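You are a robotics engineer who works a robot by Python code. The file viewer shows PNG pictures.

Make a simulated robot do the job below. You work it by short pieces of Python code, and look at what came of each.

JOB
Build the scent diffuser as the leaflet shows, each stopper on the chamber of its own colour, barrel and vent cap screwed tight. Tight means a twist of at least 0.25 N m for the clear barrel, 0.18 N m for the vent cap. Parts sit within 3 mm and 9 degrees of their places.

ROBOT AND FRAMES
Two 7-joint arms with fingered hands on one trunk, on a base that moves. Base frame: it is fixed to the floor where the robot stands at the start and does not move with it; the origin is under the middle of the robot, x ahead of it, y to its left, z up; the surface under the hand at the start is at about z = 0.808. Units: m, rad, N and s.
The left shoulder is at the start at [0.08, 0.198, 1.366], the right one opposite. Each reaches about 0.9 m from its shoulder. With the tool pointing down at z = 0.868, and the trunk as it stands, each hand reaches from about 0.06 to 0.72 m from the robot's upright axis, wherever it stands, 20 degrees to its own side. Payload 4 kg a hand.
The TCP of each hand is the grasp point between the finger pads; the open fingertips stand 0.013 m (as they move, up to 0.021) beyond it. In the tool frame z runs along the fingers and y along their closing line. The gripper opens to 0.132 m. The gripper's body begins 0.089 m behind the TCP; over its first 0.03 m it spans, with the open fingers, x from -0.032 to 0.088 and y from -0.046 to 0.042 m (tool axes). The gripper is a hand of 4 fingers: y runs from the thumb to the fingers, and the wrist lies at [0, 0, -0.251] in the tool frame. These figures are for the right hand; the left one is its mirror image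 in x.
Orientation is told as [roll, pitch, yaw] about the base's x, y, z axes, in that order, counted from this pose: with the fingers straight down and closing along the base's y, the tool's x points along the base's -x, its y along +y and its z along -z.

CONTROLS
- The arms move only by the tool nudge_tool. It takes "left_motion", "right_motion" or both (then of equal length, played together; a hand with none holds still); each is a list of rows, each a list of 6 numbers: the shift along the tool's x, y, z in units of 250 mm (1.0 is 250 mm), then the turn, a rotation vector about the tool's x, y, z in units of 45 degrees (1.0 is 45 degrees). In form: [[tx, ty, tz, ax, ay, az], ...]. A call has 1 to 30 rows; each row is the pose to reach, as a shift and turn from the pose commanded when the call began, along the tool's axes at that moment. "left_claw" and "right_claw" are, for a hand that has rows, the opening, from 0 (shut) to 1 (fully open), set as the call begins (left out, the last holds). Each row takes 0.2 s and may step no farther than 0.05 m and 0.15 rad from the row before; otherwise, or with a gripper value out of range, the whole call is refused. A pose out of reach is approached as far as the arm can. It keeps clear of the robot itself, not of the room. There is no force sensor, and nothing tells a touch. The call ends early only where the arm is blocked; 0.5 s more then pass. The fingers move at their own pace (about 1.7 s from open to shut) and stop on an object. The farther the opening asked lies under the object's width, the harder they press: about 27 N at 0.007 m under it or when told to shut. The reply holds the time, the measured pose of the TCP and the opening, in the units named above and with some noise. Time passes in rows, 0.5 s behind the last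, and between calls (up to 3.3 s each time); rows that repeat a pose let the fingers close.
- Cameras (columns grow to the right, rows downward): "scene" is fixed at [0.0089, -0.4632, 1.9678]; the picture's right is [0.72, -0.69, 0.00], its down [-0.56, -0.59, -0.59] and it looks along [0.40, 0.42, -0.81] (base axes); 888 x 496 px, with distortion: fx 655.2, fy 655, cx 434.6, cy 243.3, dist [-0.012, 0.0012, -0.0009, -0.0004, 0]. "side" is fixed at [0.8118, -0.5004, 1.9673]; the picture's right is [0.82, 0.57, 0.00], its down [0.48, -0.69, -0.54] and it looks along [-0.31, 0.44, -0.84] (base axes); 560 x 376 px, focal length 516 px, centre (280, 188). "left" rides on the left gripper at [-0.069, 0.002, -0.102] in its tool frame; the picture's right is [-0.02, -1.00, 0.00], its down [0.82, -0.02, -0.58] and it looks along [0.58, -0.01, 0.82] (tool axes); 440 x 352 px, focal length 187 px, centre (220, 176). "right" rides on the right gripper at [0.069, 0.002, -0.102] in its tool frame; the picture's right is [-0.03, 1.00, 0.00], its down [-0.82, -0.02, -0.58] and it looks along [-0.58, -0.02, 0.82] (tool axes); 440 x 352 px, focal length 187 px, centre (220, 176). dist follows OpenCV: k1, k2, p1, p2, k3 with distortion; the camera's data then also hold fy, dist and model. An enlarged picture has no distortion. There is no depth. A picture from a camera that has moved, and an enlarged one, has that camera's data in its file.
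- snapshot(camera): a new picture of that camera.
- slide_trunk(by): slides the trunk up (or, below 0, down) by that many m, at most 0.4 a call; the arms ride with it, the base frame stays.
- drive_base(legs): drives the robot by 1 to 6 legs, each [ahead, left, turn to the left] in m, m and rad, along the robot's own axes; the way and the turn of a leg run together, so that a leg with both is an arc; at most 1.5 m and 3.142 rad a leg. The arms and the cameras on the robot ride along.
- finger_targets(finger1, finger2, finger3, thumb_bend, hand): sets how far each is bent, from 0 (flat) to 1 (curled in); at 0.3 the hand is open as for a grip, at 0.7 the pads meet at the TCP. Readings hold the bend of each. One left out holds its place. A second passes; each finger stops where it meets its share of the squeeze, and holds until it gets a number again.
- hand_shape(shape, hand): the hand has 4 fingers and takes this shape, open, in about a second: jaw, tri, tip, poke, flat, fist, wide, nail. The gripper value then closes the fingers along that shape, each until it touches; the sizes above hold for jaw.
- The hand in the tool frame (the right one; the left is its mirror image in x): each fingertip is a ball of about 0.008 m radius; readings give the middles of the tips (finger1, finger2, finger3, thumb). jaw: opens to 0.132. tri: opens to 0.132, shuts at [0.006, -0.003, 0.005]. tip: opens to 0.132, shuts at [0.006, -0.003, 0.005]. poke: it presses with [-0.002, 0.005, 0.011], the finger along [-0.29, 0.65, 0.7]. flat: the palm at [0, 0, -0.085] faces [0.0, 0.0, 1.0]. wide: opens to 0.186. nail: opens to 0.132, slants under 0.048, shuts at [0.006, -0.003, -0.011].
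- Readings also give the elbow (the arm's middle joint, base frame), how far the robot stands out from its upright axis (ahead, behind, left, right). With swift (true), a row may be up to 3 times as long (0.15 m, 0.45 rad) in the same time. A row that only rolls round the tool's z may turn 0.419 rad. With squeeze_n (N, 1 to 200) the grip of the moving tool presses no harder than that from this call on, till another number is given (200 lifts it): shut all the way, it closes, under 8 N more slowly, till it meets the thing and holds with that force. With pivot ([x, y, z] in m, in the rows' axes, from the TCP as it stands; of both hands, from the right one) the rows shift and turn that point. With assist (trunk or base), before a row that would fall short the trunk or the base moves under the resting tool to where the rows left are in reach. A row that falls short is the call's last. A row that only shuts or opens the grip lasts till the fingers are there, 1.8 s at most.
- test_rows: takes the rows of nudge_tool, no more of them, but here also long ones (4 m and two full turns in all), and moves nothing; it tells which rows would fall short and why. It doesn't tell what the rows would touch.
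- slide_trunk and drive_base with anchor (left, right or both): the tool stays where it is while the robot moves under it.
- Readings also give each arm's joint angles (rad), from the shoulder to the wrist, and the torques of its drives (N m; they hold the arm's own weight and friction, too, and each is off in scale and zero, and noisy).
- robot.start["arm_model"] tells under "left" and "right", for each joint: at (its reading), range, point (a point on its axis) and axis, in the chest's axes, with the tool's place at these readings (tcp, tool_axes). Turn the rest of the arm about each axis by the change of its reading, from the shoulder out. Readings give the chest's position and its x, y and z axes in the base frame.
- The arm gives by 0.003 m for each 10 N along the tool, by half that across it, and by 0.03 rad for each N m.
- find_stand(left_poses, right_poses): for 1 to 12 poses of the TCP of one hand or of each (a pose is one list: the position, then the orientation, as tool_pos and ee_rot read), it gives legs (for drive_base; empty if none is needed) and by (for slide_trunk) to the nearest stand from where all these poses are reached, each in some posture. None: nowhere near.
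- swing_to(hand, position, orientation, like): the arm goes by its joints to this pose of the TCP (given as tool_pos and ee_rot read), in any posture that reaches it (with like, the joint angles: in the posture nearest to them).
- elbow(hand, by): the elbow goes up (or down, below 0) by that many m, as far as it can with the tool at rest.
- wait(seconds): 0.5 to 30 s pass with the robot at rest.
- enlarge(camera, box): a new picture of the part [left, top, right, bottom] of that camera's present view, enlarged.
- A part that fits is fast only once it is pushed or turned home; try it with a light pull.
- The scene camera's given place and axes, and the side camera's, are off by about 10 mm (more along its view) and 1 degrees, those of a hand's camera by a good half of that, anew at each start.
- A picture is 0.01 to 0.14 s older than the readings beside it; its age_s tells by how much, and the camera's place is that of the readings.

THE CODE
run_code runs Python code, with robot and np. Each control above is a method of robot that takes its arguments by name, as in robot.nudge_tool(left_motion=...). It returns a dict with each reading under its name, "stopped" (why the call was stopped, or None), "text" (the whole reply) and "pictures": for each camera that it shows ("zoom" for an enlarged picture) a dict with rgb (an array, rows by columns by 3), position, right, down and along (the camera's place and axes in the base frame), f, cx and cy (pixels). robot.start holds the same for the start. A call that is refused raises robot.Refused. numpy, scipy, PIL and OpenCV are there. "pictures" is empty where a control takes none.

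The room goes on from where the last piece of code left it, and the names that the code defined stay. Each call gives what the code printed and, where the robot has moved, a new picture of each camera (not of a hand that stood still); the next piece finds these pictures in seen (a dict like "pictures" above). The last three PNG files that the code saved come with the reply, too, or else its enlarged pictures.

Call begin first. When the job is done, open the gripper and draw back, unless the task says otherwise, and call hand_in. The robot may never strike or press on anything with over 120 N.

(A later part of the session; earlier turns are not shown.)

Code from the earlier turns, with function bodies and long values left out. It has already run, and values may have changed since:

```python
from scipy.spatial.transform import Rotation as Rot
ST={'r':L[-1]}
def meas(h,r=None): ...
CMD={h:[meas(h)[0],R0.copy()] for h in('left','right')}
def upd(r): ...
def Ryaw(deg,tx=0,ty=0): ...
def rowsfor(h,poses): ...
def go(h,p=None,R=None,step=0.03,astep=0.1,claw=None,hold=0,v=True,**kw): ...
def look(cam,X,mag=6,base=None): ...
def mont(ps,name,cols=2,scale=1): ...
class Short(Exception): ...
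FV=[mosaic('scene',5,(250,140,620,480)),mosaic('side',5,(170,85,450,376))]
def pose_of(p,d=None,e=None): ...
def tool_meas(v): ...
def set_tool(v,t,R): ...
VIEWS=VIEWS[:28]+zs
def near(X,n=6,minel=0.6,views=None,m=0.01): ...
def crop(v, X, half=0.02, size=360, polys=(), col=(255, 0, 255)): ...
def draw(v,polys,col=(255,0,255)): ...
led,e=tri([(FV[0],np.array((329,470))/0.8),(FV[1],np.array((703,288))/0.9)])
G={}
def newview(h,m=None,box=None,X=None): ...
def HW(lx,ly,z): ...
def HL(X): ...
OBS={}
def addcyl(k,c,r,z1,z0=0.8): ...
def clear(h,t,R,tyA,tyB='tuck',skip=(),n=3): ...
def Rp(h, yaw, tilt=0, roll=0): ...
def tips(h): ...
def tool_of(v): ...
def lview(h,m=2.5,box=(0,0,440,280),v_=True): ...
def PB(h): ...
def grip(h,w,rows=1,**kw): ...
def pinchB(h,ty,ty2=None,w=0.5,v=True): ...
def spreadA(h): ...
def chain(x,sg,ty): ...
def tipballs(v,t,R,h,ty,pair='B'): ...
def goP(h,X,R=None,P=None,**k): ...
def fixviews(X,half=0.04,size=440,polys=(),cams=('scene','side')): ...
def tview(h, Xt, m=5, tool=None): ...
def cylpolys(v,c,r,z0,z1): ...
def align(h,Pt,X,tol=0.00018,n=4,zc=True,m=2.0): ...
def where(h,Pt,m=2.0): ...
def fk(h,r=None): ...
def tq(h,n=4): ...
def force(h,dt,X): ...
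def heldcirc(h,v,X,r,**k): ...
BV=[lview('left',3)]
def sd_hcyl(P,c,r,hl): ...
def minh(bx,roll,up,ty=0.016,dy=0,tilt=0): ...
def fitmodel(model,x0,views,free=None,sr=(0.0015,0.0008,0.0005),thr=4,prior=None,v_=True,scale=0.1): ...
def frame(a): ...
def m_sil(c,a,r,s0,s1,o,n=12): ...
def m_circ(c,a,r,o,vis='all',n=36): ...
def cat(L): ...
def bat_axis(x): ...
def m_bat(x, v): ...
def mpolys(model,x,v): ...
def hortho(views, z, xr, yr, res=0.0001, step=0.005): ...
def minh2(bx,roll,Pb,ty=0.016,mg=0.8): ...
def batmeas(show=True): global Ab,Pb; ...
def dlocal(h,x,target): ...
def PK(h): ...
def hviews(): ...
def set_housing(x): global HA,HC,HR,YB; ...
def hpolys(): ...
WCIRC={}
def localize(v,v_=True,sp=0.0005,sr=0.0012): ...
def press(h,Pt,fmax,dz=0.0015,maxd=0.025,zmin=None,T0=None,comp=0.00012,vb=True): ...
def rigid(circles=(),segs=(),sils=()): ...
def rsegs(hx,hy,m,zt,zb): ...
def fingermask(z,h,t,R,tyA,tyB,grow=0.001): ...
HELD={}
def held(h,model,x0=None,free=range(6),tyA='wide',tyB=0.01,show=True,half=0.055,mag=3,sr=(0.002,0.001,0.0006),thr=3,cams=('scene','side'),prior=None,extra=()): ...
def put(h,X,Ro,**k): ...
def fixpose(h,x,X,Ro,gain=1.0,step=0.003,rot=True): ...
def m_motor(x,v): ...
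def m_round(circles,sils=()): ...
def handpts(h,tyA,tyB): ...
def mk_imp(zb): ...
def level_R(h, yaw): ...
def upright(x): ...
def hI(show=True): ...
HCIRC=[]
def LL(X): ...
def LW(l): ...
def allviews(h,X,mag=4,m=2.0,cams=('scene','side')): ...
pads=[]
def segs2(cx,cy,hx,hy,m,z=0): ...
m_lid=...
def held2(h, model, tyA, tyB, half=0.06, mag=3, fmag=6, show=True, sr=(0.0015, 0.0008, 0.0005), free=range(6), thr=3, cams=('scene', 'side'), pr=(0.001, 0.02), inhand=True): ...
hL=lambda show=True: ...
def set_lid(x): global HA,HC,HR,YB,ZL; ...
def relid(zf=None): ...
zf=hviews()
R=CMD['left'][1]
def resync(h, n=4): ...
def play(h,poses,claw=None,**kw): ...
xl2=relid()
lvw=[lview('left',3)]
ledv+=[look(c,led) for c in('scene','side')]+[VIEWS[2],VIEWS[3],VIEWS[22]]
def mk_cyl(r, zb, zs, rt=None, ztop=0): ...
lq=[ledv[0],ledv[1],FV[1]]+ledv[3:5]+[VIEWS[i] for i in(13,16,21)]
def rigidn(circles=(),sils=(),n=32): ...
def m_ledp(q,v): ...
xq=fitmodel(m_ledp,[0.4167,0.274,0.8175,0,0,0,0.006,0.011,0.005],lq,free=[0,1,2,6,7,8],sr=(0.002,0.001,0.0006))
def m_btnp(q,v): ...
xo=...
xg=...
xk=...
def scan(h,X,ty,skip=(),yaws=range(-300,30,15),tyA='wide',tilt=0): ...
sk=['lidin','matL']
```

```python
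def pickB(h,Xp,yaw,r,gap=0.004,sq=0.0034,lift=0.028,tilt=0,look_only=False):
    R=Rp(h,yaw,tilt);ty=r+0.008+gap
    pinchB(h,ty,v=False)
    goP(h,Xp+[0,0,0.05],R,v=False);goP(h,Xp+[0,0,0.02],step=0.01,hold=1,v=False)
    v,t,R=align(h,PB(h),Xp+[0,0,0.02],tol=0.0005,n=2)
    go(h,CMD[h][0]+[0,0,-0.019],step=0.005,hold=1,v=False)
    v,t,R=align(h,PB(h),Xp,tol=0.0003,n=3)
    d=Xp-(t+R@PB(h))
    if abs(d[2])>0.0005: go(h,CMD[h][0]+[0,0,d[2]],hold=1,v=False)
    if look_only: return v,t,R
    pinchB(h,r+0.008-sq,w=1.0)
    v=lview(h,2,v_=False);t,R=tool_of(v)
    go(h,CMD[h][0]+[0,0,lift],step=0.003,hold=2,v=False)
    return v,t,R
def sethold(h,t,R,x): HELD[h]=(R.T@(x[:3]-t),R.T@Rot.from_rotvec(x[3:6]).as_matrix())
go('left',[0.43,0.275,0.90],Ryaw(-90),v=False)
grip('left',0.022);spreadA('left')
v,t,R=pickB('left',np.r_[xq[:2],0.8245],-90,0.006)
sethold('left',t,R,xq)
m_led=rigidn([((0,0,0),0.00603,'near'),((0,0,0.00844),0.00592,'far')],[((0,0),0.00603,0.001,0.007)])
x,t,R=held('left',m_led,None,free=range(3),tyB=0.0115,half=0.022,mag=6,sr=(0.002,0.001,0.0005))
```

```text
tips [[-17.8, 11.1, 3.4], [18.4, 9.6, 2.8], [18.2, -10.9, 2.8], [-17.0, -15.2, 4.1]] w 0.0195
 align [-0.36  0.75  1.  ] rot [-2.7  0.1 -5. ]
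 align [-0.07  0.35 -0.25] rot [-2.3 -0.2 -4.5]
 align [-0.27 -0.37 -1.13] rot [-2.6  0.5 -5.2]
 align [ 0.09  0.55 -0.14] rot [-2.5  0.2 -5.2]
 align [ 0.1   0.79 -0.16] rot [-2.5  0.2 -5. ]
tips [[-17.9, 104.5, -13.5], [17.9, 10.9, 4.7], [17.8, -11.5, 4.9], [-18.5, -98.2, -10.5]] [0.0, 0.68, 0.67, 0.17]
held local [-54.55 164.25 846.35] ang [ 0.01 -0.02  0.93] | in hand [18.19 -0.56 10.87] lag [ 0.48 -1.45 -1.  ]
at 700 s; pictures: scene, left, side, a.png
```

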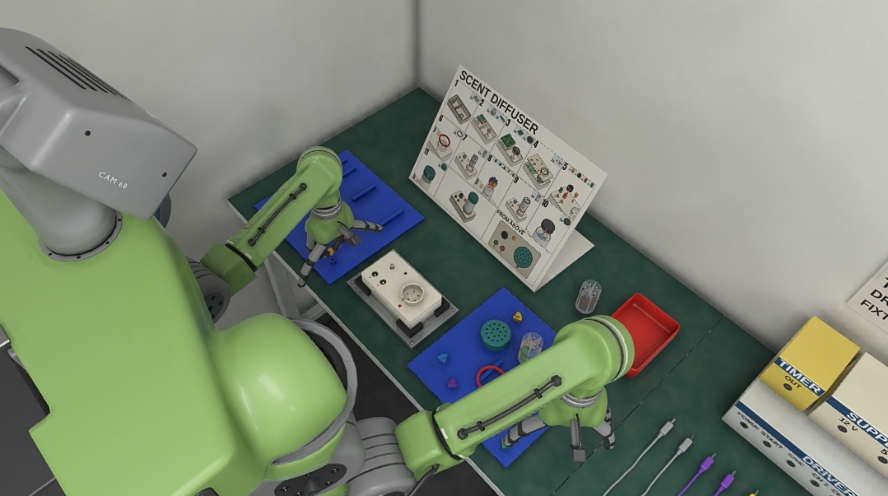

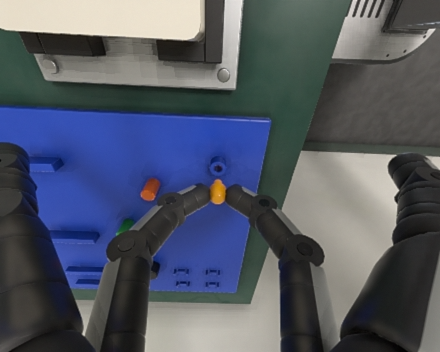

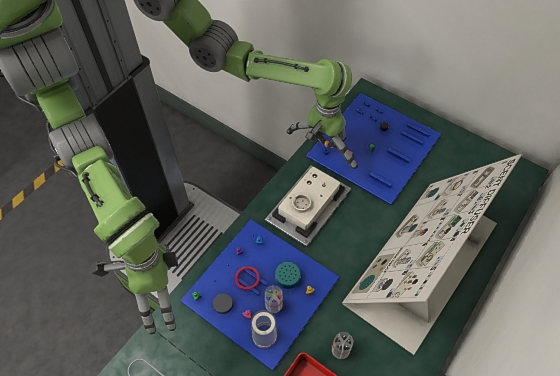

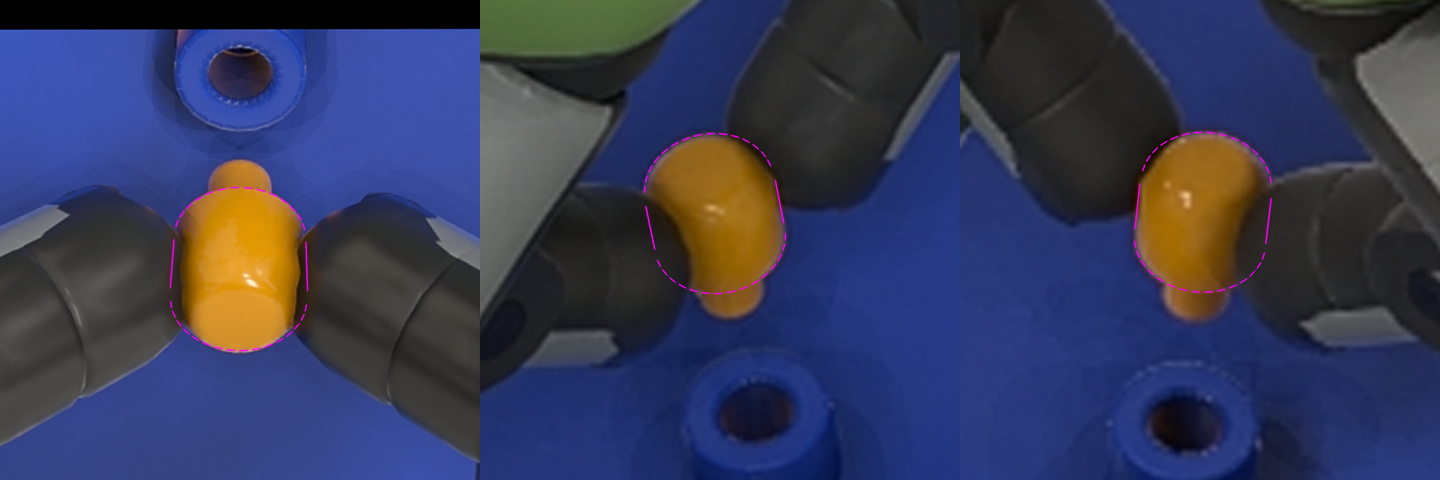

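```python
def mk_led(rs,zs): return rigidn([((0,0,0),0.00603,'near'),((0,0,0.00844),0.00592,'far'),((0,0,zs),rs,'near')],[((0,0),0.00603,0.001,0.007)])
v,(t,R),zz=allviews('left',x[:3],6)
for z in zz: fingermask(z,'left',t,R,'wide',0.0115)
xx=fitmodel(lambda q,v:mk_led(q[6],q[7])(q[:6],v),np.r_[x,0.003,-0.009],zz,free=[0,1,2,3,4,6,7],sr=(0.0015,0.0008,0.0005))
m_led=mk_led(xx[6],xx[7]);sethold('left',t,R,xx)
PADL=[LL(p) for p in pads]
def set_hcirc():
    global HCIRC
    HCIRC=[((-0.035,0.057,ZL),0.00183),((-0.035,0.031,ZL),0.00183)]+([((p[0],p[1],ZL),0.0021) for p in PADL] if PADS_VISIBLE else [])
PADS_VISIBLE=True;set_hcirc()
def peg(h,model,target,zs,zb,tyB,free=range(5),half=0.025,fstop=3.0,rotz=0.0,yaw=None,mag=6,show=True,tol=0.0004):
    # carry the held round part through the heights zs over target, centring its lower end (zb below its origin)
    def m(show_):
        x,t,R=held(h,model,None,free=free,tyB=tyB,half=half,mag=mag,sr=(0.0015,0.0008,0.0005),show=show_,thr=2,prior=[0.001]*3+[0.015]*3)
        b=x[:3]+zb*Rot.from_rotvec(x[3:6]).as_matrix()[:,2];return x,b
    x,b=m(False);T0=None
    for i,z in enumerate(zs):
        d=np.r_[np.array(target[:2])-b[:2],z-x[2]];d[:2]*=0.75
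        if z>rotz and np.abs(x[3:5]).max()>0.008:
            fixpose(h,x,x[:3]+d+np.r_[b[:2]-x[:2],0],upright(x))
        else: go(h,CMD[h][0]+d,step=0.002,hold=1,v=False)
        x,b=m(show)
        if T0 is None: T0=tq(h,3);Fz=np.zeros(3)
        else: Fz=force(h,tq(h,2)-T0,x)
        print('   z %.1f end off %s F %s'%(z*1e3,np.round((b[:2]-target[:2])*1e3,2),np.round(Fz,1)))
        if Fz[2]<-fstop or np.abs(x[3:5]).max()>0.07: print('   stop');break
    return x,T0
go('left',CMD['left'][0]+[0,0,0.045],step=0.012,v=False)
tg=HW(0.026,0.016,0);Ro=level_R('left',-90)
put('left',tg+[0,0,0.89],Ro,step=0.015);relid();tg=HW(0.026,0.016,0)
put('left',tg+[0,0,0.872],Ro,step=0.006,hold=1)
x,T0=peg('left',m_led,tg,[0.866,0.8635,0.8625],xx[7],0.0115,rotz=0.864)
```

```text
fit [416.44 274.44 846.94  52.32 -13.42  -0.33   3.05  -8.9 ] n [31, 21, 28] inl 0.86
left p [0.4957 0.1074 0.9018] err mm [ 0.5 -0.4  0.5] rot err mrad [-8. -0. -1.] w 0.1869 q [-0.18 -0.25  1.22  0.81  0.87 -2.24  0.99]
lid [468.24 109.56 850.73] [-0.17 -0.08 -0.95]
left p [0.4961 0.1077 0.883 ] err mm [ 0.9 -0.1 -0.3] rot err mrad [-7.  2. -3.] w 0.1869 q [-0.18 -0.23  1.17  0.81  0.83 -2.18  0.95]
held local [ 26.23  15.63 871.39] ang [ 0.16 -0.27  1.05] | in hand [18.4  -0.49 10.86] lag [ 0.17 -0.71  0.11]
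held local [ 25.97  15.68 865.53] ang [-0.92 -0.02  1.07] | in hand [18.31 -0.58 10.81] lag [ 0.21 -0.83 -0.4 ]
   z 866.0 end off [-0.03 -0.46] F [0. 0. 0.]
held local [ 25.48  16.53 863.43] ang [-1.2  -0.43  1.08] | in hand [18.38 -0.63 10.88] lag [-0.24 -0.39 -0.39]
   z 863.5 end off [-0.44  0.35] F [ 0.5  0.2 -0.5]
held local [ 25.99  16.73 862.76] ang [-1.2   0.06  1.08] | in hand [18.42 -0.54 10.98] lag [-0.13  0.04 -0.03]
   z 862.5 end off [-0.01  0.54] F [ 0.6  0.1 -0.3]
at 710 s; pictures: scene, left, side, a.png
```

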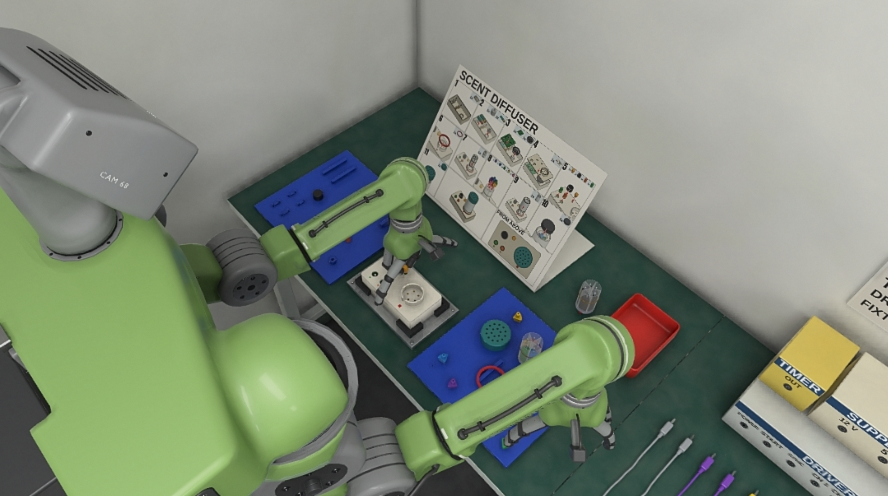

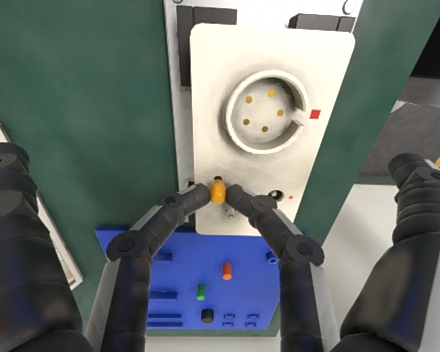

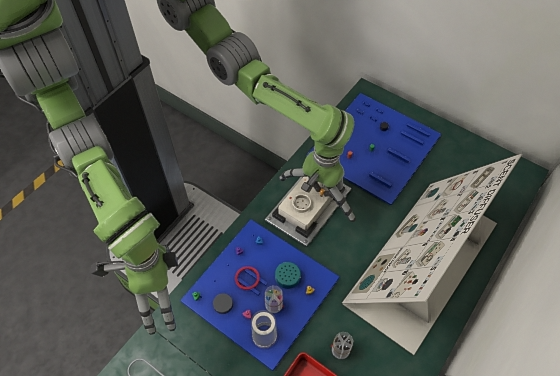

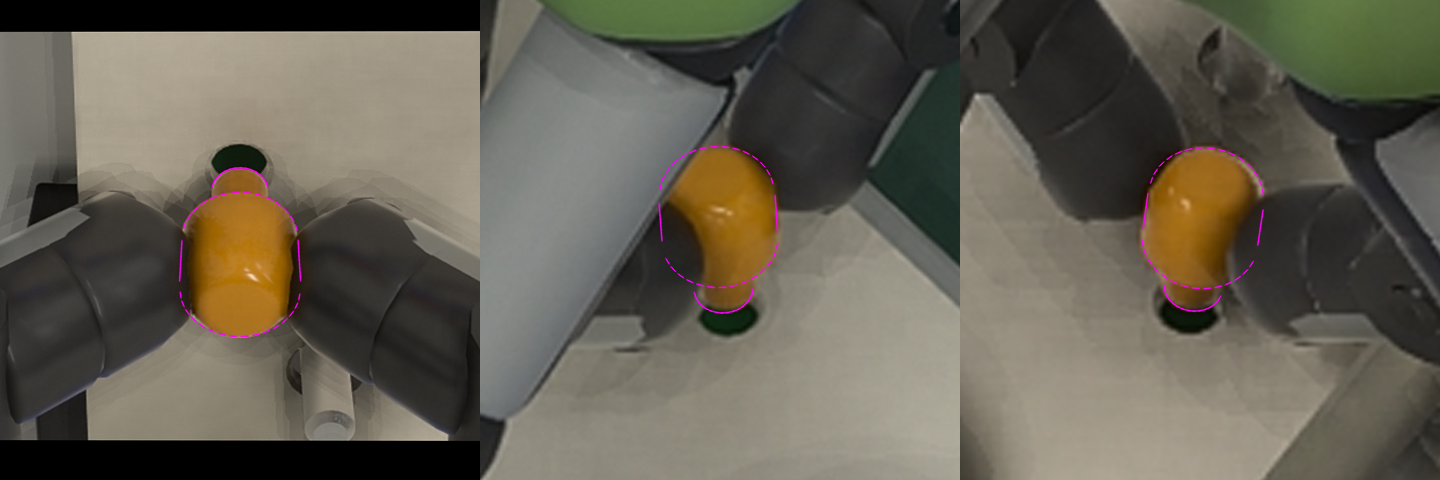

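```python
x,T0=peg('left',m_led,tg,[0.8615,0.8605,0.8592,0.8577,0.8562,0.8548],xx[7],0.0115,rotz=0.9,fstop=4.5)
```

```text
held local [ 26.08  16.81 862.9 ] ang [-1.2   0.15  1.08] | in hand [18.32 -0.55 10.81] lag [-0.03  0.2  -0.06]
held local [ 26.23  16.2  859.84] ang [-7.13  1.86  0.98] | in hand [18.88 -0.54 12.23] lag [ 0.18 -0.42 -0.28]
   z 861.5 end off [-0.05 -0.91] F [0. 0. 0.]
   stop
at 712 s; pictures: scene, side, a.png
```

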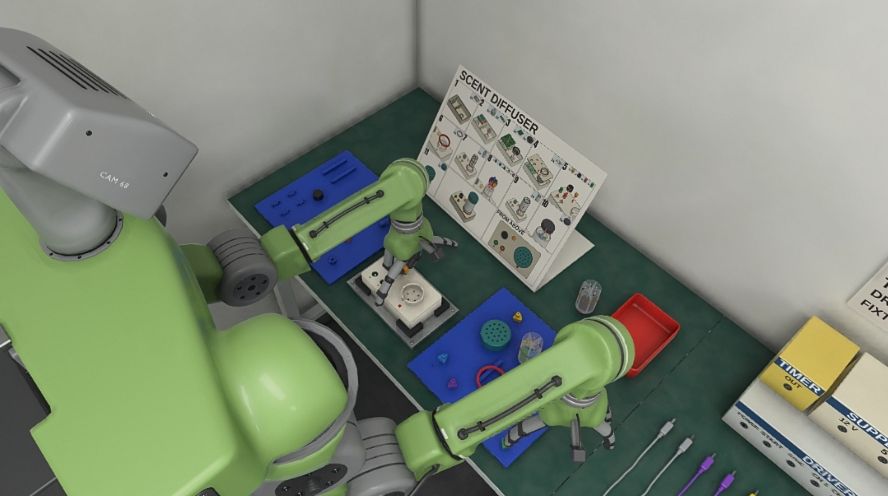

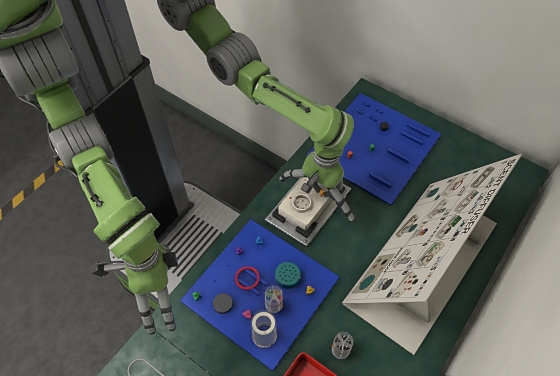

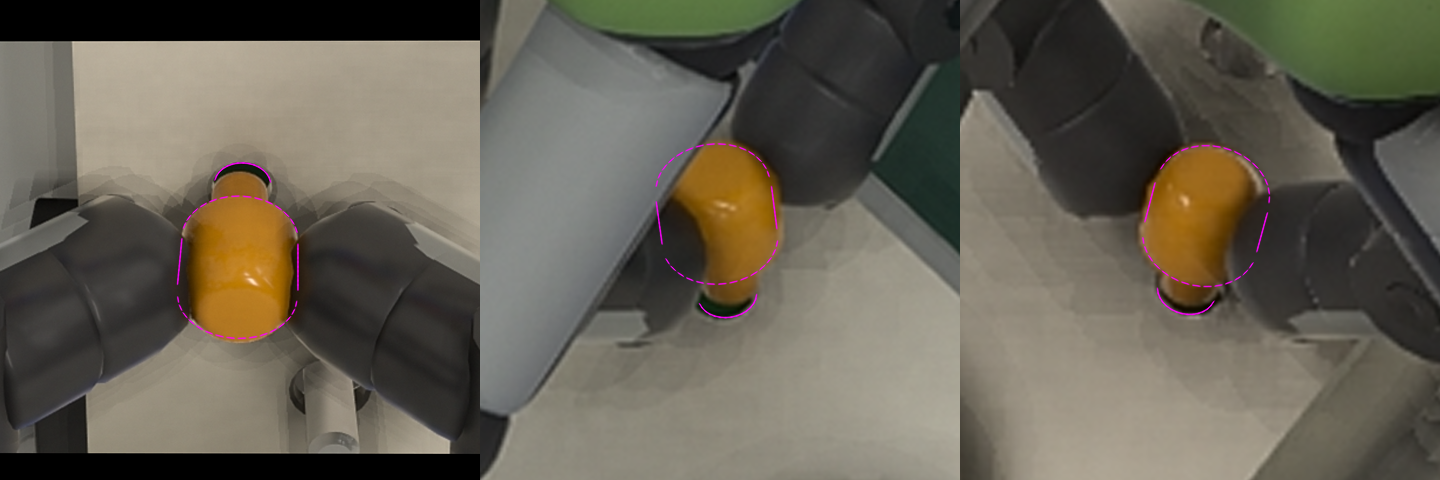

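```python
HELD['left']=(np.array([18.35,-0.55,10.85])*1e-3,CMD['left'][1].T@Rot.from_euler('xyz',[-0.8,0,0],degrees=True).as_matrix())
m_led0=rigidn([((0,0,0),0.00603,'near'),((0,0,0.00844),0.00592,'far')],[((0,0),0.00603,0.001,0.007)])
x,T0=peg('left',m_led0,tg,[0.8605,0.8592,0.8577,0.8562,0.8548],xx[7],0.0115,rotz=0.9,fstop=4.5,free=range(3))
```

```text
held local [ 26.3   15.85 860.89] ang [-1.25  0.09  0.83] | in hand [18.45 -0.51 11.05] lag [ 0.18 -0.42 -0.43]
held local [ 26.29  15.7  861.12] ang [-1.25  0.1   0.83] | in hand [18.3  -0.55 10.85] lag [ 0.42 -0.68 -0.01]
   z 860.5 end off [ 0.27 -0.5 ] F [0. 0. 0.]
held local [ 25.89  16.78 859.33] ang [-1.28  0.15  0.8 ] | in hand [18.48 -0.51 11.04] lag [ 0.21 -0.14  0.32]
   z 859.2 end off [-0.12  0.58] F [-0.5 -0.3 -0.8]
held local [ 25.83  16.68 858.05] ang [-1.2   0.09  0.77] | in hand [18.73 -0.37 10.86] lag [-0.12 -0.08  0.48]
   z 857.7 end off [-0.17  0.49] F [-0.8 -0.2 -1.6]
held local [ 26.34  16.53 856.76] ang [-1.14  0.08  0.79] | in hand [18.74 -0.67 10.43] lag [0.56 0.08 0.59]
   z 856.2 end off [0.34 0.34] F [ 0.9 -0.3 -3. ]
held local [ 26.12  16.38 855.66] ang [-0.97  0.05  0.83] | in hand [18.94 -0.73 10.28] lag [ 0.66 -0.04  1.26]
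   z 854.8 end off [0.12 0.23] F [ 0.8 -0.5 -4.3]
at 718 s; pictures: scene, left, side, a.png
```

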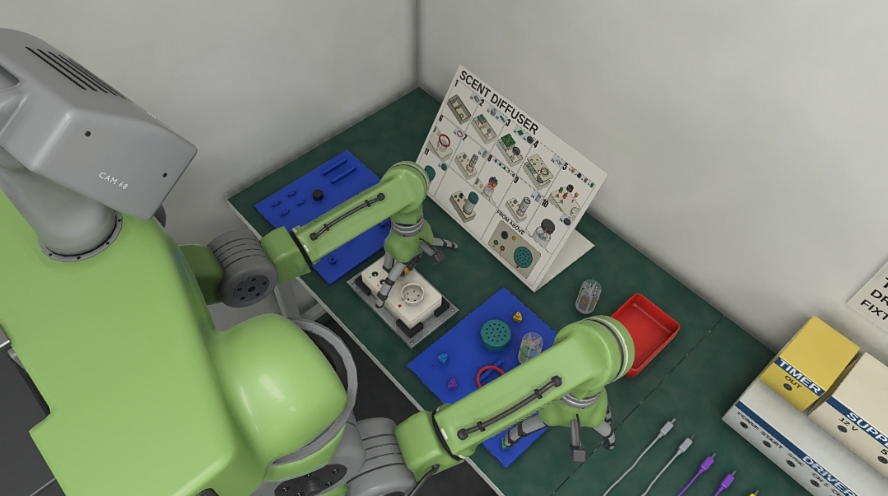

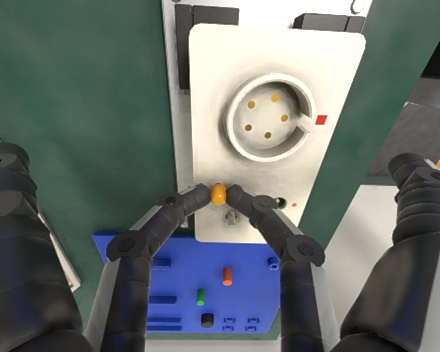

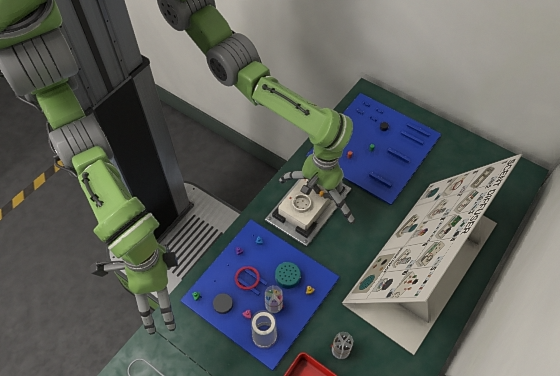

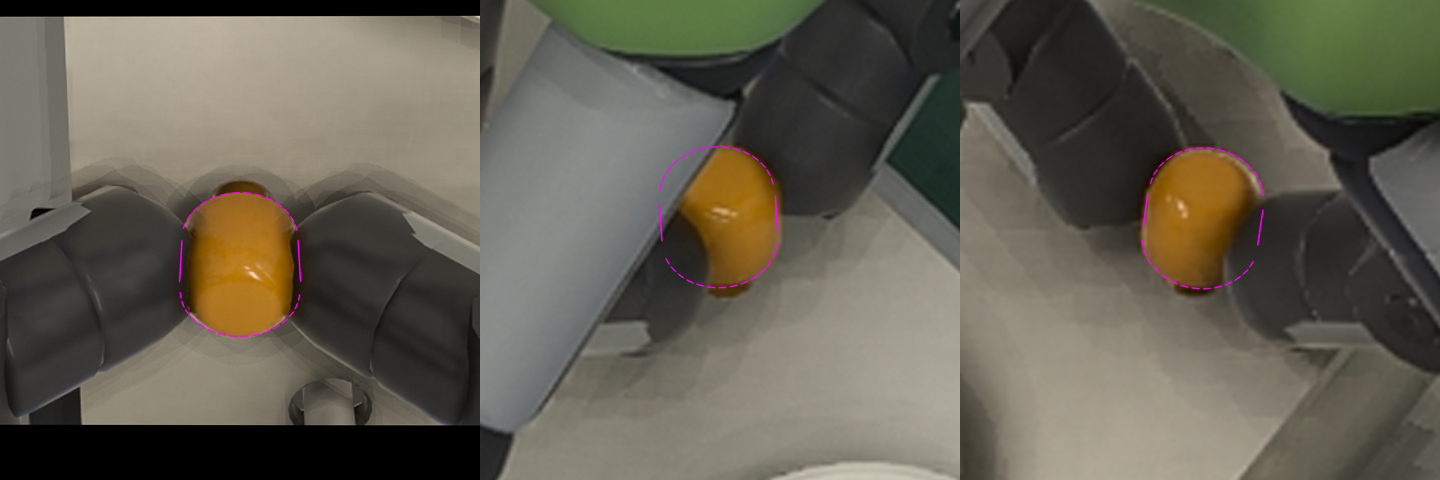

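```python
def releaseB(h,r,up=0.05,back=0.001):
    go(h,CMD[h][0]+[0,0,back],step=0.001,hold=1,v=False)
    pinchB(h,r+0.008+0.0022,v=False)
    go(h,CMD[h][0]+[0,0,0.012],step=0.003,v=False);go(h,CMD[h][0]+[0,0,up-0.012],step=0.01,v=False)
def pokeat(h,Xtop,yaw,fmax,maxd=0.02,zmin=None,dz=0.0012,up=0.05):
    if ST['r'][h+'_shape']!='poke': upd(robot.hand_shape(shape='poke',hand=h));upd(robot.wait(seconds=0.8))
    R=Rp(h,yaw);Xtop=np.array(Xtop[:3]);Pk=PK(h)
    goP(h,Xtop+[0,0,0.035],R,Pk,v=False);goP(h,Xtop+[0,0,0.003],R,Pk,step=0.008,hold=1,v=False)
    align(h,Pk,Xtop+[0,0,0.003],tol=0.0004,n=2)
    c0=press(h,Pk,fmax,dz=dz,maxd=maxd,zmin=zmin)
    go(h,np.r_[CMD[h][0][:2],c0[2]],step=0.003,v=False)
    go(h,c0+[0,0,up],step=0.01,v=False)
def PK(h): return np.array([0.0,0.0005 if h=='left' else 0.003,0.0138])
releaseB('left',0.006)
pokeat('left',tg+[0,0,0.8557+0.0105],-180,13,zmin=0.859)
upd(robot.hand_shape(shape='jaw',hand='left'))
go('left',[0.48,0.30,0.93],Ryaw(-130),v=False);go('left',[0.49,0.42,0.90],Ryaw(-65),hold=1)
relid();tg=HW(0.026,0.016,0);zf=[look(c,tg+[0,0,0.857]) for c in('scene','side')]
y=fitmodel(m_led0,np.r_[tg[:2],0.8525,0,0,0],zf,free=range(3));print(HL(y)*1e3)
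mont([draw(crop(z,y[:3],0.022,350),mpolys(m_led0,y,z)) for z in zf],'a.png',2)
addcyl('ledin',tg,0.006,y[2]+0.011);del OBS['led']
```

```text
align [-0.28 -0.1   0.88] rot [-6.2  0.8  1.3]
cmd/meas/fk z:F  868.0/868.0/868.9:(-1,0,-0.6) 866.8/867.9/868.9:(-1,0,-2.7) 865.6/867.5/868.5:(-0,0,-4.4) 864.4/866.1/868.5:(-0,0,-5.5) 863.2/866.6/867.3:(1,0,-6.2) 862.0/865.1/866.2:(1,-0,-6.3) 860.8/863.1/864.6:(1,-0,-5.5) 859.6/863.2/863.9:(1,-1,-7.2) 858.4/861.9/862.8:(1,-1,-8.6) 857.2/862.1/862.2:(2,-2,-12.0) 856.0/861.8/861.9:(1,-1,-12.1) 854.8/862.3/862.0:(1,-2,-15.3)
left p [0.492  0.4207 0.8981] err mm [ 2.   0.7 -1.9] rot err mrad [-4.  1. -4.] w 0.1314 q [ 0.5  -0.01  1.03  0.74  0.78 -2.21  0.72]
lid [468.77 109.19 850.83] [-0.05  0.04 -1.1 ]
fit [495.03 124.76 850.98   0.     0.     0.  ] n [42, 43] inl 0.54
[ 25.9587  16.0709 850.9819]
at 756 s; pictures: scene, left, side, a.png
```

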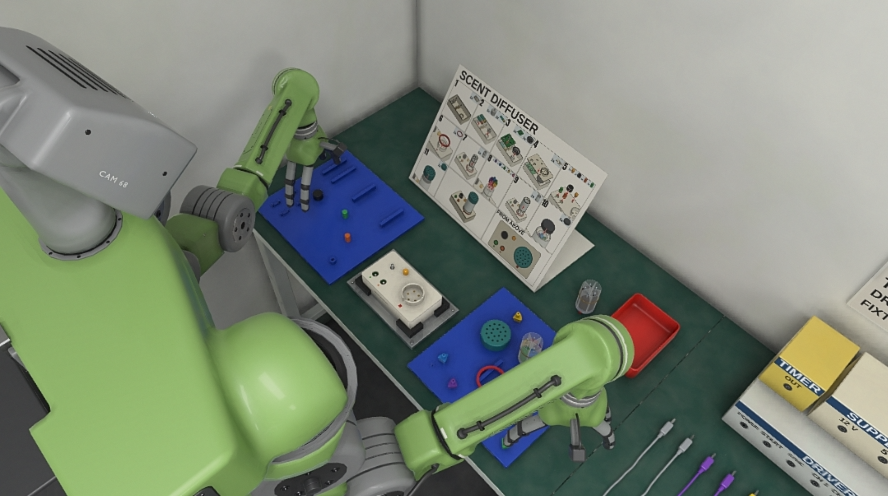

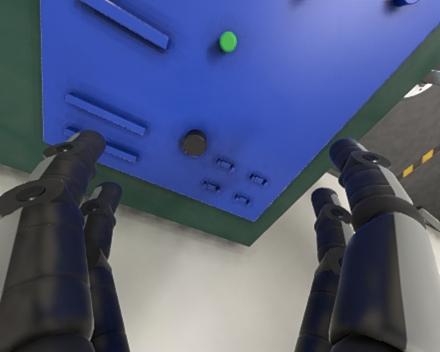

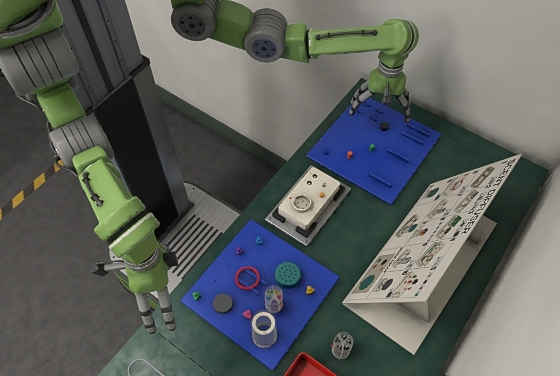

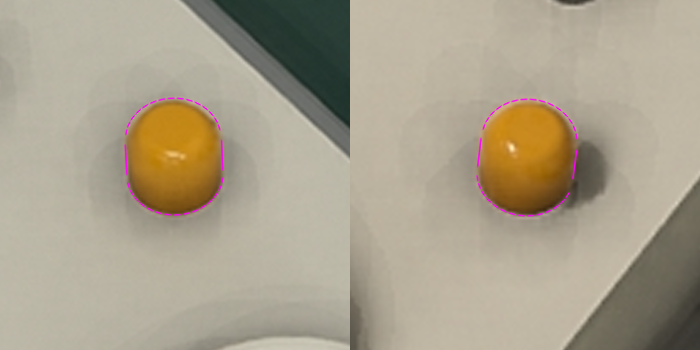

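```python
def m_shaft(q,v): return rigidn([((0,0,0),0.0029,'far')],[((0,0),0.003,-0.008,-0.001)],n=24)(q[:6],v)
zf=[look(c,HW(0.014,0.045,0.858)) for c in('scene','side')]
xs_=fitmodel(m_shaft,np.r_[HW(0.0143,0.0446,0.8613),0,0,0],zf,free=range(3),sr=(0.0012,0.0007,0.0004),thr=1.5);print(HL(xs_)*1e3)
ims=[draw(crop(z,xs_[:3]-[0,0,0.004],0.012,300),mpolys(m_shaft,xs_,z)) for z in zf];mont(ims,'b.png',2)
del WCIRC['knob'];del OBS['knob']
grip('left',0.032);spreadA('left')
v,t,R=pickB('left',np.r_[xk[:2],0.8188],-60,0.0118)
sethold('left',t,R,xk)
m_knob=rigidn([((0,0,0),0.01167,'far'),((0,0,-0.0139),0.01177,'near')],[((0,0),0.01177,-0.012,-0.002)],n=48)
x,t,R=held('left',m_knob,None,free=range(5),tyB=0.017,half=0.025,mag=6,sr=(0.002,0.001,0.0005),thr=2,prior=[0.002]*3+[0.02]*3)
```

```text
fit [483.87 153.5  861.73   0.     0.     0.  ] n [27, 30] inl 0.81
[ 14.2436  44.5883 861.727 ]
tips [[-17.3, 21.9, 5.2], [18.3, 21.8, 4.8], [18.4, -22.2, 4.8], [-18.3, -22.4, 4.9]] w 0.0307
 align [-0.98  0.42  2.28] rot [-2.1  2.3 -5.9]
 align [-0.67 -0.15 -0.17] rot [-2.3  2.3 -6. ]
 align [ 0.09  0.5  -1.56] rot [-2.2  3.6 -5.5]
 align [-0.28 -0.51  0.22] rot [-1.6  1.9 -5.7]
 align [-0.25 -0.35  0.37] rot [-1.6  1.7 -5.9]
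tips [[-18.3, 102.9, -12.8], [18.1, 17.9, 4.5], [17.2, -17.4, 5.6], [-19.4, -97.9, -10.4]] [0.0, 0.64, 0.64, 0.22]
held local [ 30.77 335.93 850.68] ang [ 2.01 -1.23  1.09] | in hand [17.87  0.11  0.68] lag [ 0.78 -0.61 -2.27]
at 773 s; pictures: scene, left, side, b.png, a.png
```

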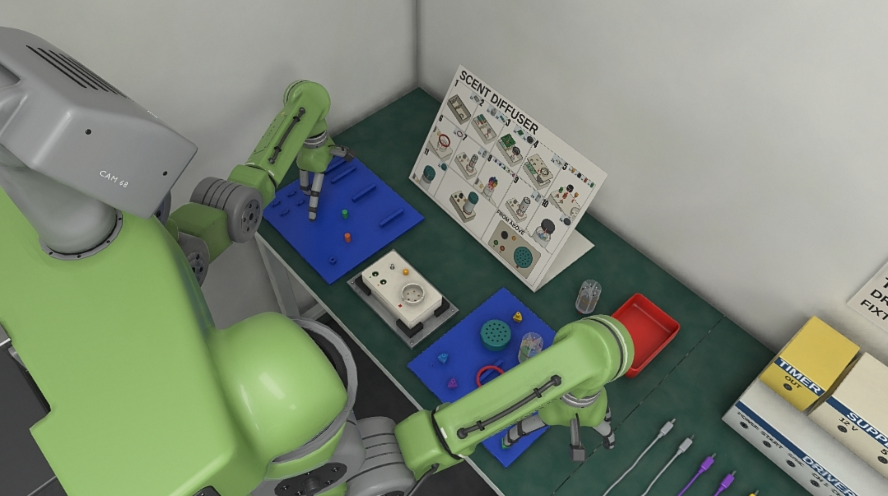

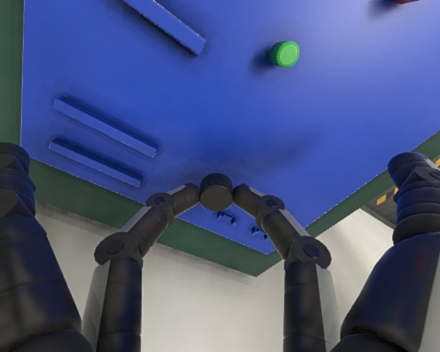

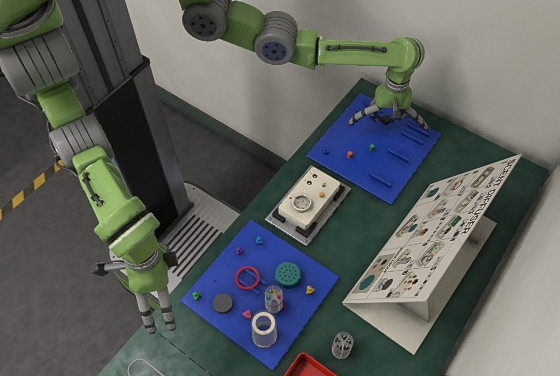

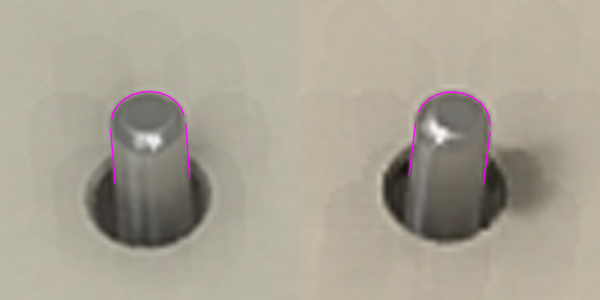

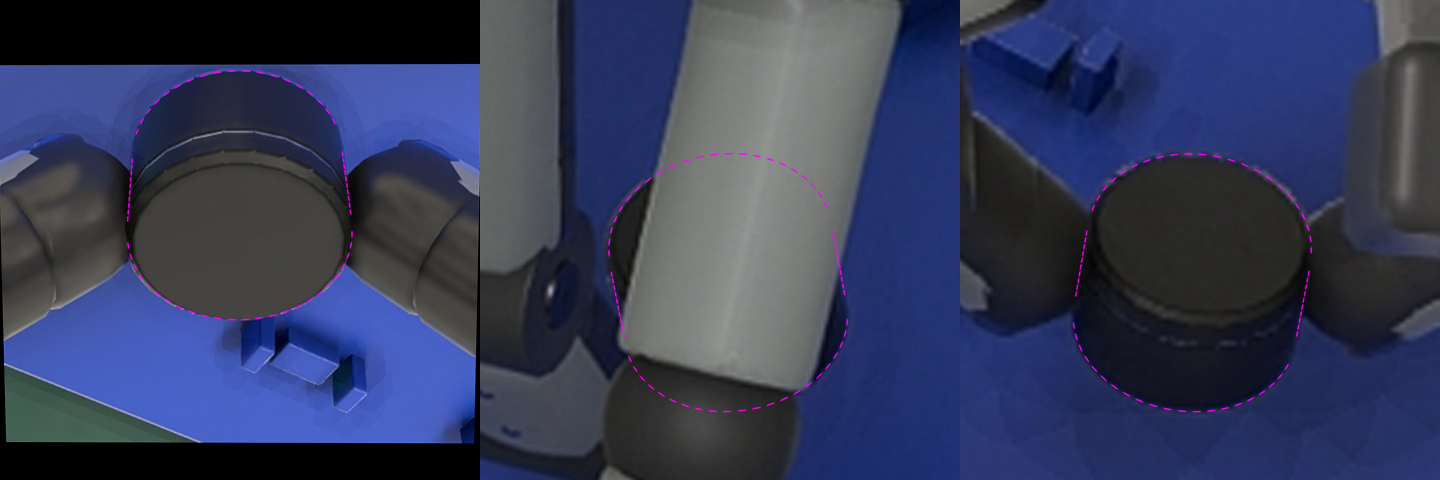

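```python
CMD['left'][0]=CMD['left'][0]+np.array([0.0003,-0.0004,-0.0012])
go('left',CMD['left'][0]+[0,0,0.055],step=0.012,v=False)
tg=np.r_[xs_[:2],0];Ro=level_R('left',-82)
put('left',tg+[0,0,0.905],Ro,step=0.015)
put('left',tg+[0,0,0.888],Ro,step=0.006,hold=1)
x,T0=peg('left',m_knob,tg,[0.883,0.8805,0.879],-0.0139,0.017,rotz=0.882,half=0.028)
```

```text
left p [0.4873 0.1347 0.9066] err mm [ 1.  -1.1  0.6] rot err mrad [-8.  1. -3.] w 0.1867 q [-0.13 -0.3   1.29  0.79  0.87 -2.29  1.1 ]
left p [0.4871 0.1355 0.8894] err mm [ 0.8 -0.3  0.4] rot err mrad [-8.  1. -5.] w 0.1867 q [-0.13 -0.29  1.24  0.8   0.84 -2.23  1.07]
held local [ 14.45  44.77 889.27] ang [ -1.23  -0.59 -20.84] | in hand [17.86  0.17  0.35] lag [0.06 0.16 1.08]
held local [ 14.57  44.98 883.06] ang [ -0.06  -0.36 -20.83] | in hand [17.86  0.06  0.27] lag [0.45 0.6  1.02]
   z 883.0 end off [0.41 0.34] F [0. 0. 0.]
held local [ 13.78  44.98 879.57] ang [ -0.4   -0.14 -20.85] | in hand [18.04  0.16  0.46] lag [-0.11  0.67  0.28]
   z 880.5 end off [-0.46  0.3 ] F [-0.1 -0.2  0.2]
held local [ 14.1   44.85 879.89] ang [ -1.07   0.46 -20.86] | in hand [18.    0.3   0.37] lag [-0.29  0.78  1.09]
   z 879.0 end off [-0.34  0.07] F [-0.3 -0.1 -0. ]
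at 784 s; pictures: scene, left, side, a.png
```

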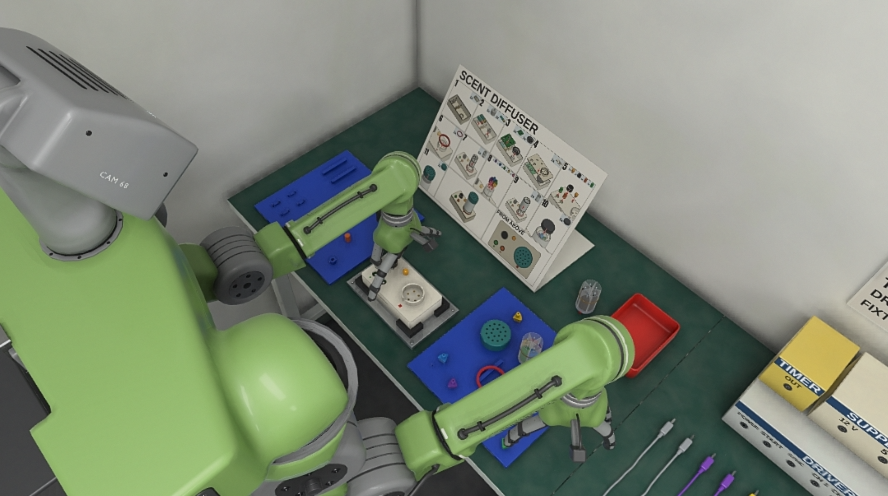

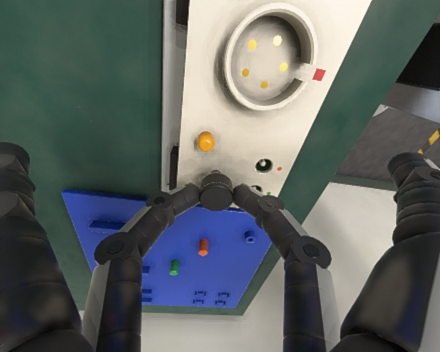

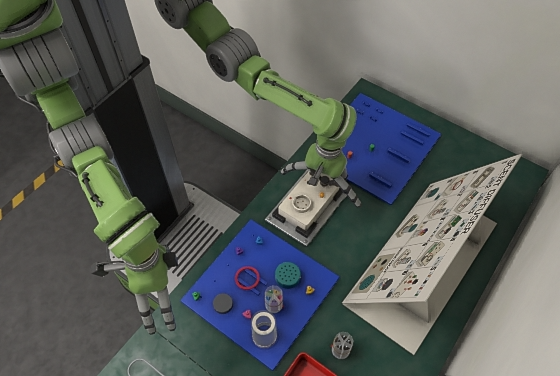

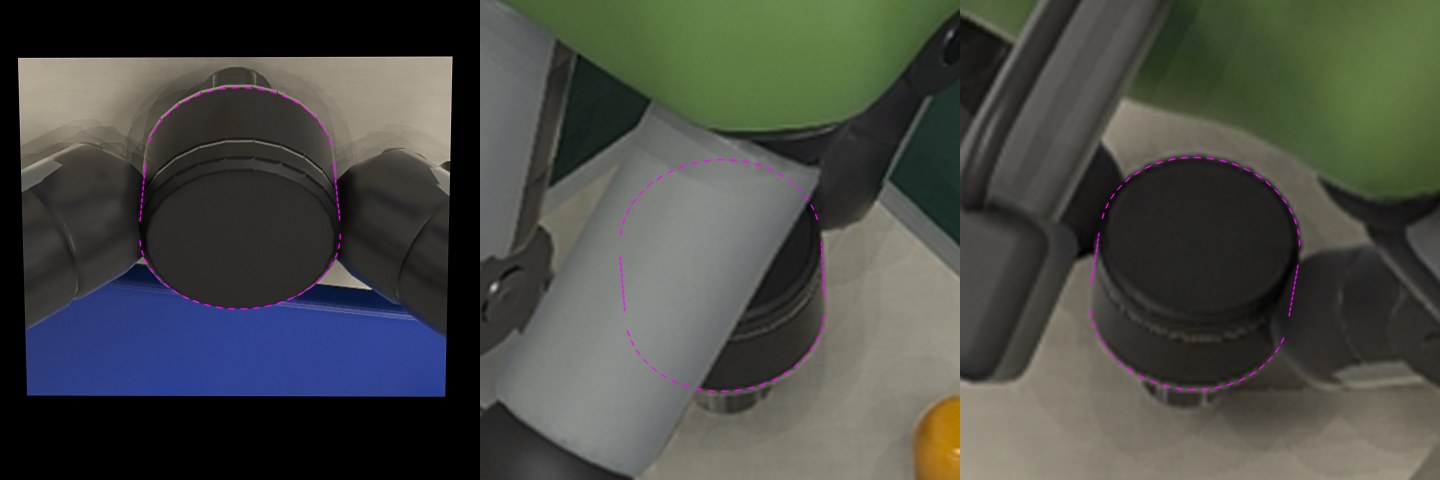

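```python
x,T0=peg('left',m_knob,tg,[0.878,0.8765,0.875,0.8735,0.872,0.8705,0.869],-0.0139,0.017,rotz=0.9,half=0.028,fstop=5,free=range(3))
```

```text
held local [ 14.12  44.86 879.92] ang [ -1.07   0.45 -20.86] | in hand [18.    0.3   0.37] lag [-0.27  0.79  1.13]
held local [ 14.39  44.4  877.5 ] ang [ -1.01   0.49 -20.84] | in hand [17.96  0.33  0.24] lag [-0.28  0.41  0.47]
   z 878.0 end off [-0.06 -0.38] F [0. 0. 0.]
held local [ 14.49  44.54 876.84] ang [ -1.01   0.49 -20.87] | in hand [18.01  0.33  0.35] lag [-0.22  0.21  0.93]
   z 876.5 end off [ 0.04 -0.24] F [-0.1  0.1  0.1]
held local [ 14.54  44.65 874.63] ang [ -1.03   0.46 -20.8 ] | in hand [18.02  0.31  0.44] lag [-0.09  0.15  0.65]
   z 875.0 end off [ 0.11 -0.14] F [ 0.1 -0.1 -0.3]
held local [ 14.56  44.89 873.91] ang [ -1.06   0.44 -20.8 ] | in hand [18.01  0.31  0.36] lag [0.01 0.3  0.99]
   z 873.5 end off [0.12 0.1 ] F [ 0.1 -0.  -0.4]
held local [ 14.1   44.67 871.55] ang [ -1.03   0.45 -20.83] | in hand [18.01  0.3   0.38] lag [-0.36  0.16  0.56]
   z 872.0 end off [-0.34 -0.11] F [ 0.5  0.  -0.7]
held local [ 14.93  44.71 870.83] ang [ -0.99   0.49 -20.86] | in hand [18.14  0.28  0.5 ] lag [ 0.24 -0.03  0.99]
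   z 870.5 end off [ 0.48 -0.07] F [ 0.1 -0.3 -0.2]
held local [ 14.    44.8  869.03] ang [ -0.99   0.5  -20.86] | in hand [18.    0.27  0.35] lag [-0.33  0.17  0.86]
   z 869.0 end off [-0.44  0.04] F [ 0.3  0.1 -0.6]
at 793 s; pictures: scene, left, side, a.png
```

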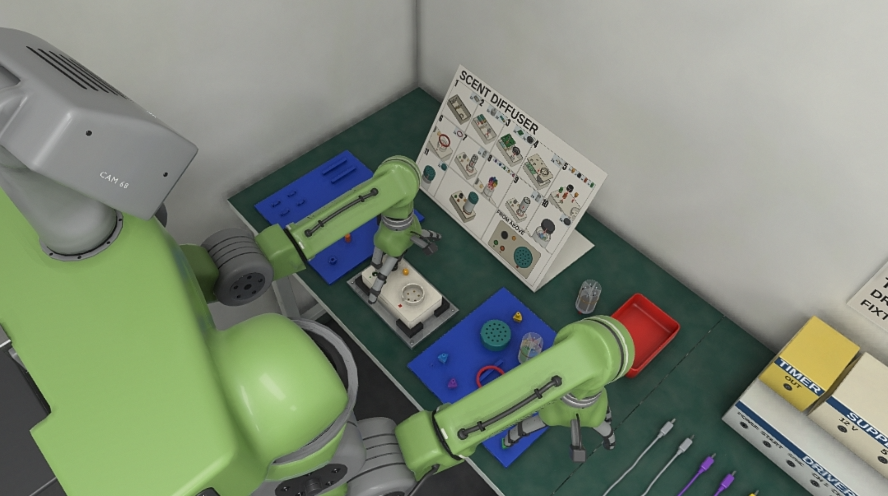

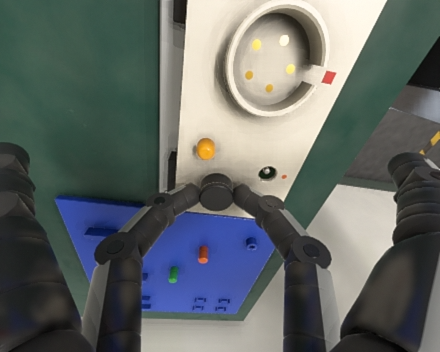

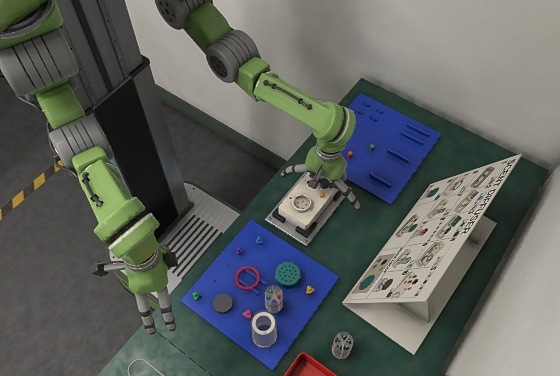

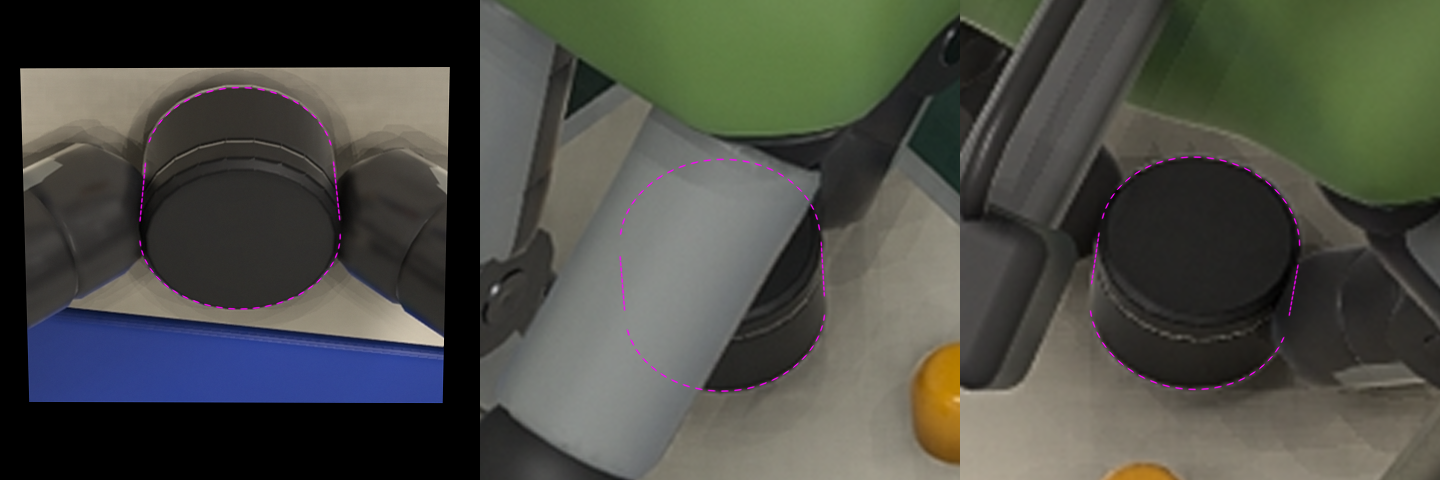

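```python
c0=press('left',HELD['left'][0],3,dz=0.001,maxd=0.006,T0=T0)
x,t,R=held('left',m_knob,None,free=range(3),tyB=0.017,half=0.028,mag=6,show=False,thr=2)
releaseB('left',0.0118)
pokeat('left',np.r_[tg[:2],x[2]+0.0008],-180,14,zmin=0.863)
upd(robot.hand_shape(shape='jaw',hand='left'))
go('left',[0.475,0.29,0.92],Ryaw(-195),hold=1)
relid();zf=[look(c,tg+[0,0,0.86]) for c in('scene','side')]
y=fitmodel(m_knob,np.r_[x[:3],0,0,0],zf,free=range(5),thr=2);print(HL(y)*1e3)
mont([draw(crop(z,HW(-0.003,0.04,0.858),0.045,480),mpolys(m_knob,y,z)) for z in zf],'a.png',2)
addcyl('knobin',tg,0.012,y[2]+0.001);del OBS['shaftin']
```

```text
cmd/meas/fk z:F  867.3/868.1/869.9:(-0,-0,-0.0) 866.3/867.6/868.8:(-0,-0,-0.3) 865.3/866.4/868.0:(0,-0,-0.4) 864.3/866.1/868.0:(-0,0,-0.3) 863.3/864.5/867.1:(-1,-0,-1.6) 862.3/864.0/866.8:(0,-0,-3.6)
held local [ 14.21  44.47 866.26] ang [ -0.89   0.53 -20.84] | in hand [17.98 -0.14 -1.33] lag [ 0.21 -0.11  2.37]
 align [-0.33 -0.71 -0.46] rot [-3.7  9.   0.3]
 align [ 0.07 -0.08 -0.48] rot [-3.9  5.7  0.6]
cmd/meas/fk z:F  868.4/869.1/870.8:(0,-0,-0.2) 867.2/868.1/870.4:(1,0,-0.8) 866.0/867.5/870.3:(1,-0,-1.6) 864.8/867.5/868.7:(1,0,-4.0) 863.6/867.3/866.9:(-0,0,-5.4) 862.4/867.4/868.4:(-1,0,-6.3) 861.2/868.8/869.5:(2,-1,-11.4) 860.0/868.5/869.1:(1,-0,-12.5) 858.8/868.8/869.0:(1,-0,-14.6)
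left p [0.4759 0.2898 0.9212] err mm [ 0.9 -0.2  1.2] rot err mrad [-6.  3. -3.] w 0.1312 q [ 0.24 -0.18  0.93  1.22  1.07 -2.6  -1.  ]
lid [468.58 109.49 850.93] [ 0.    0.07 -1.01]
fit [483.68 154.78 866.25 -20.96   4.29   0.  ] n [63, 62] inl 0.74
[ 14.2997  45.549  866.2513]
at 830 s; pictures: scene, left, side, a.png
```

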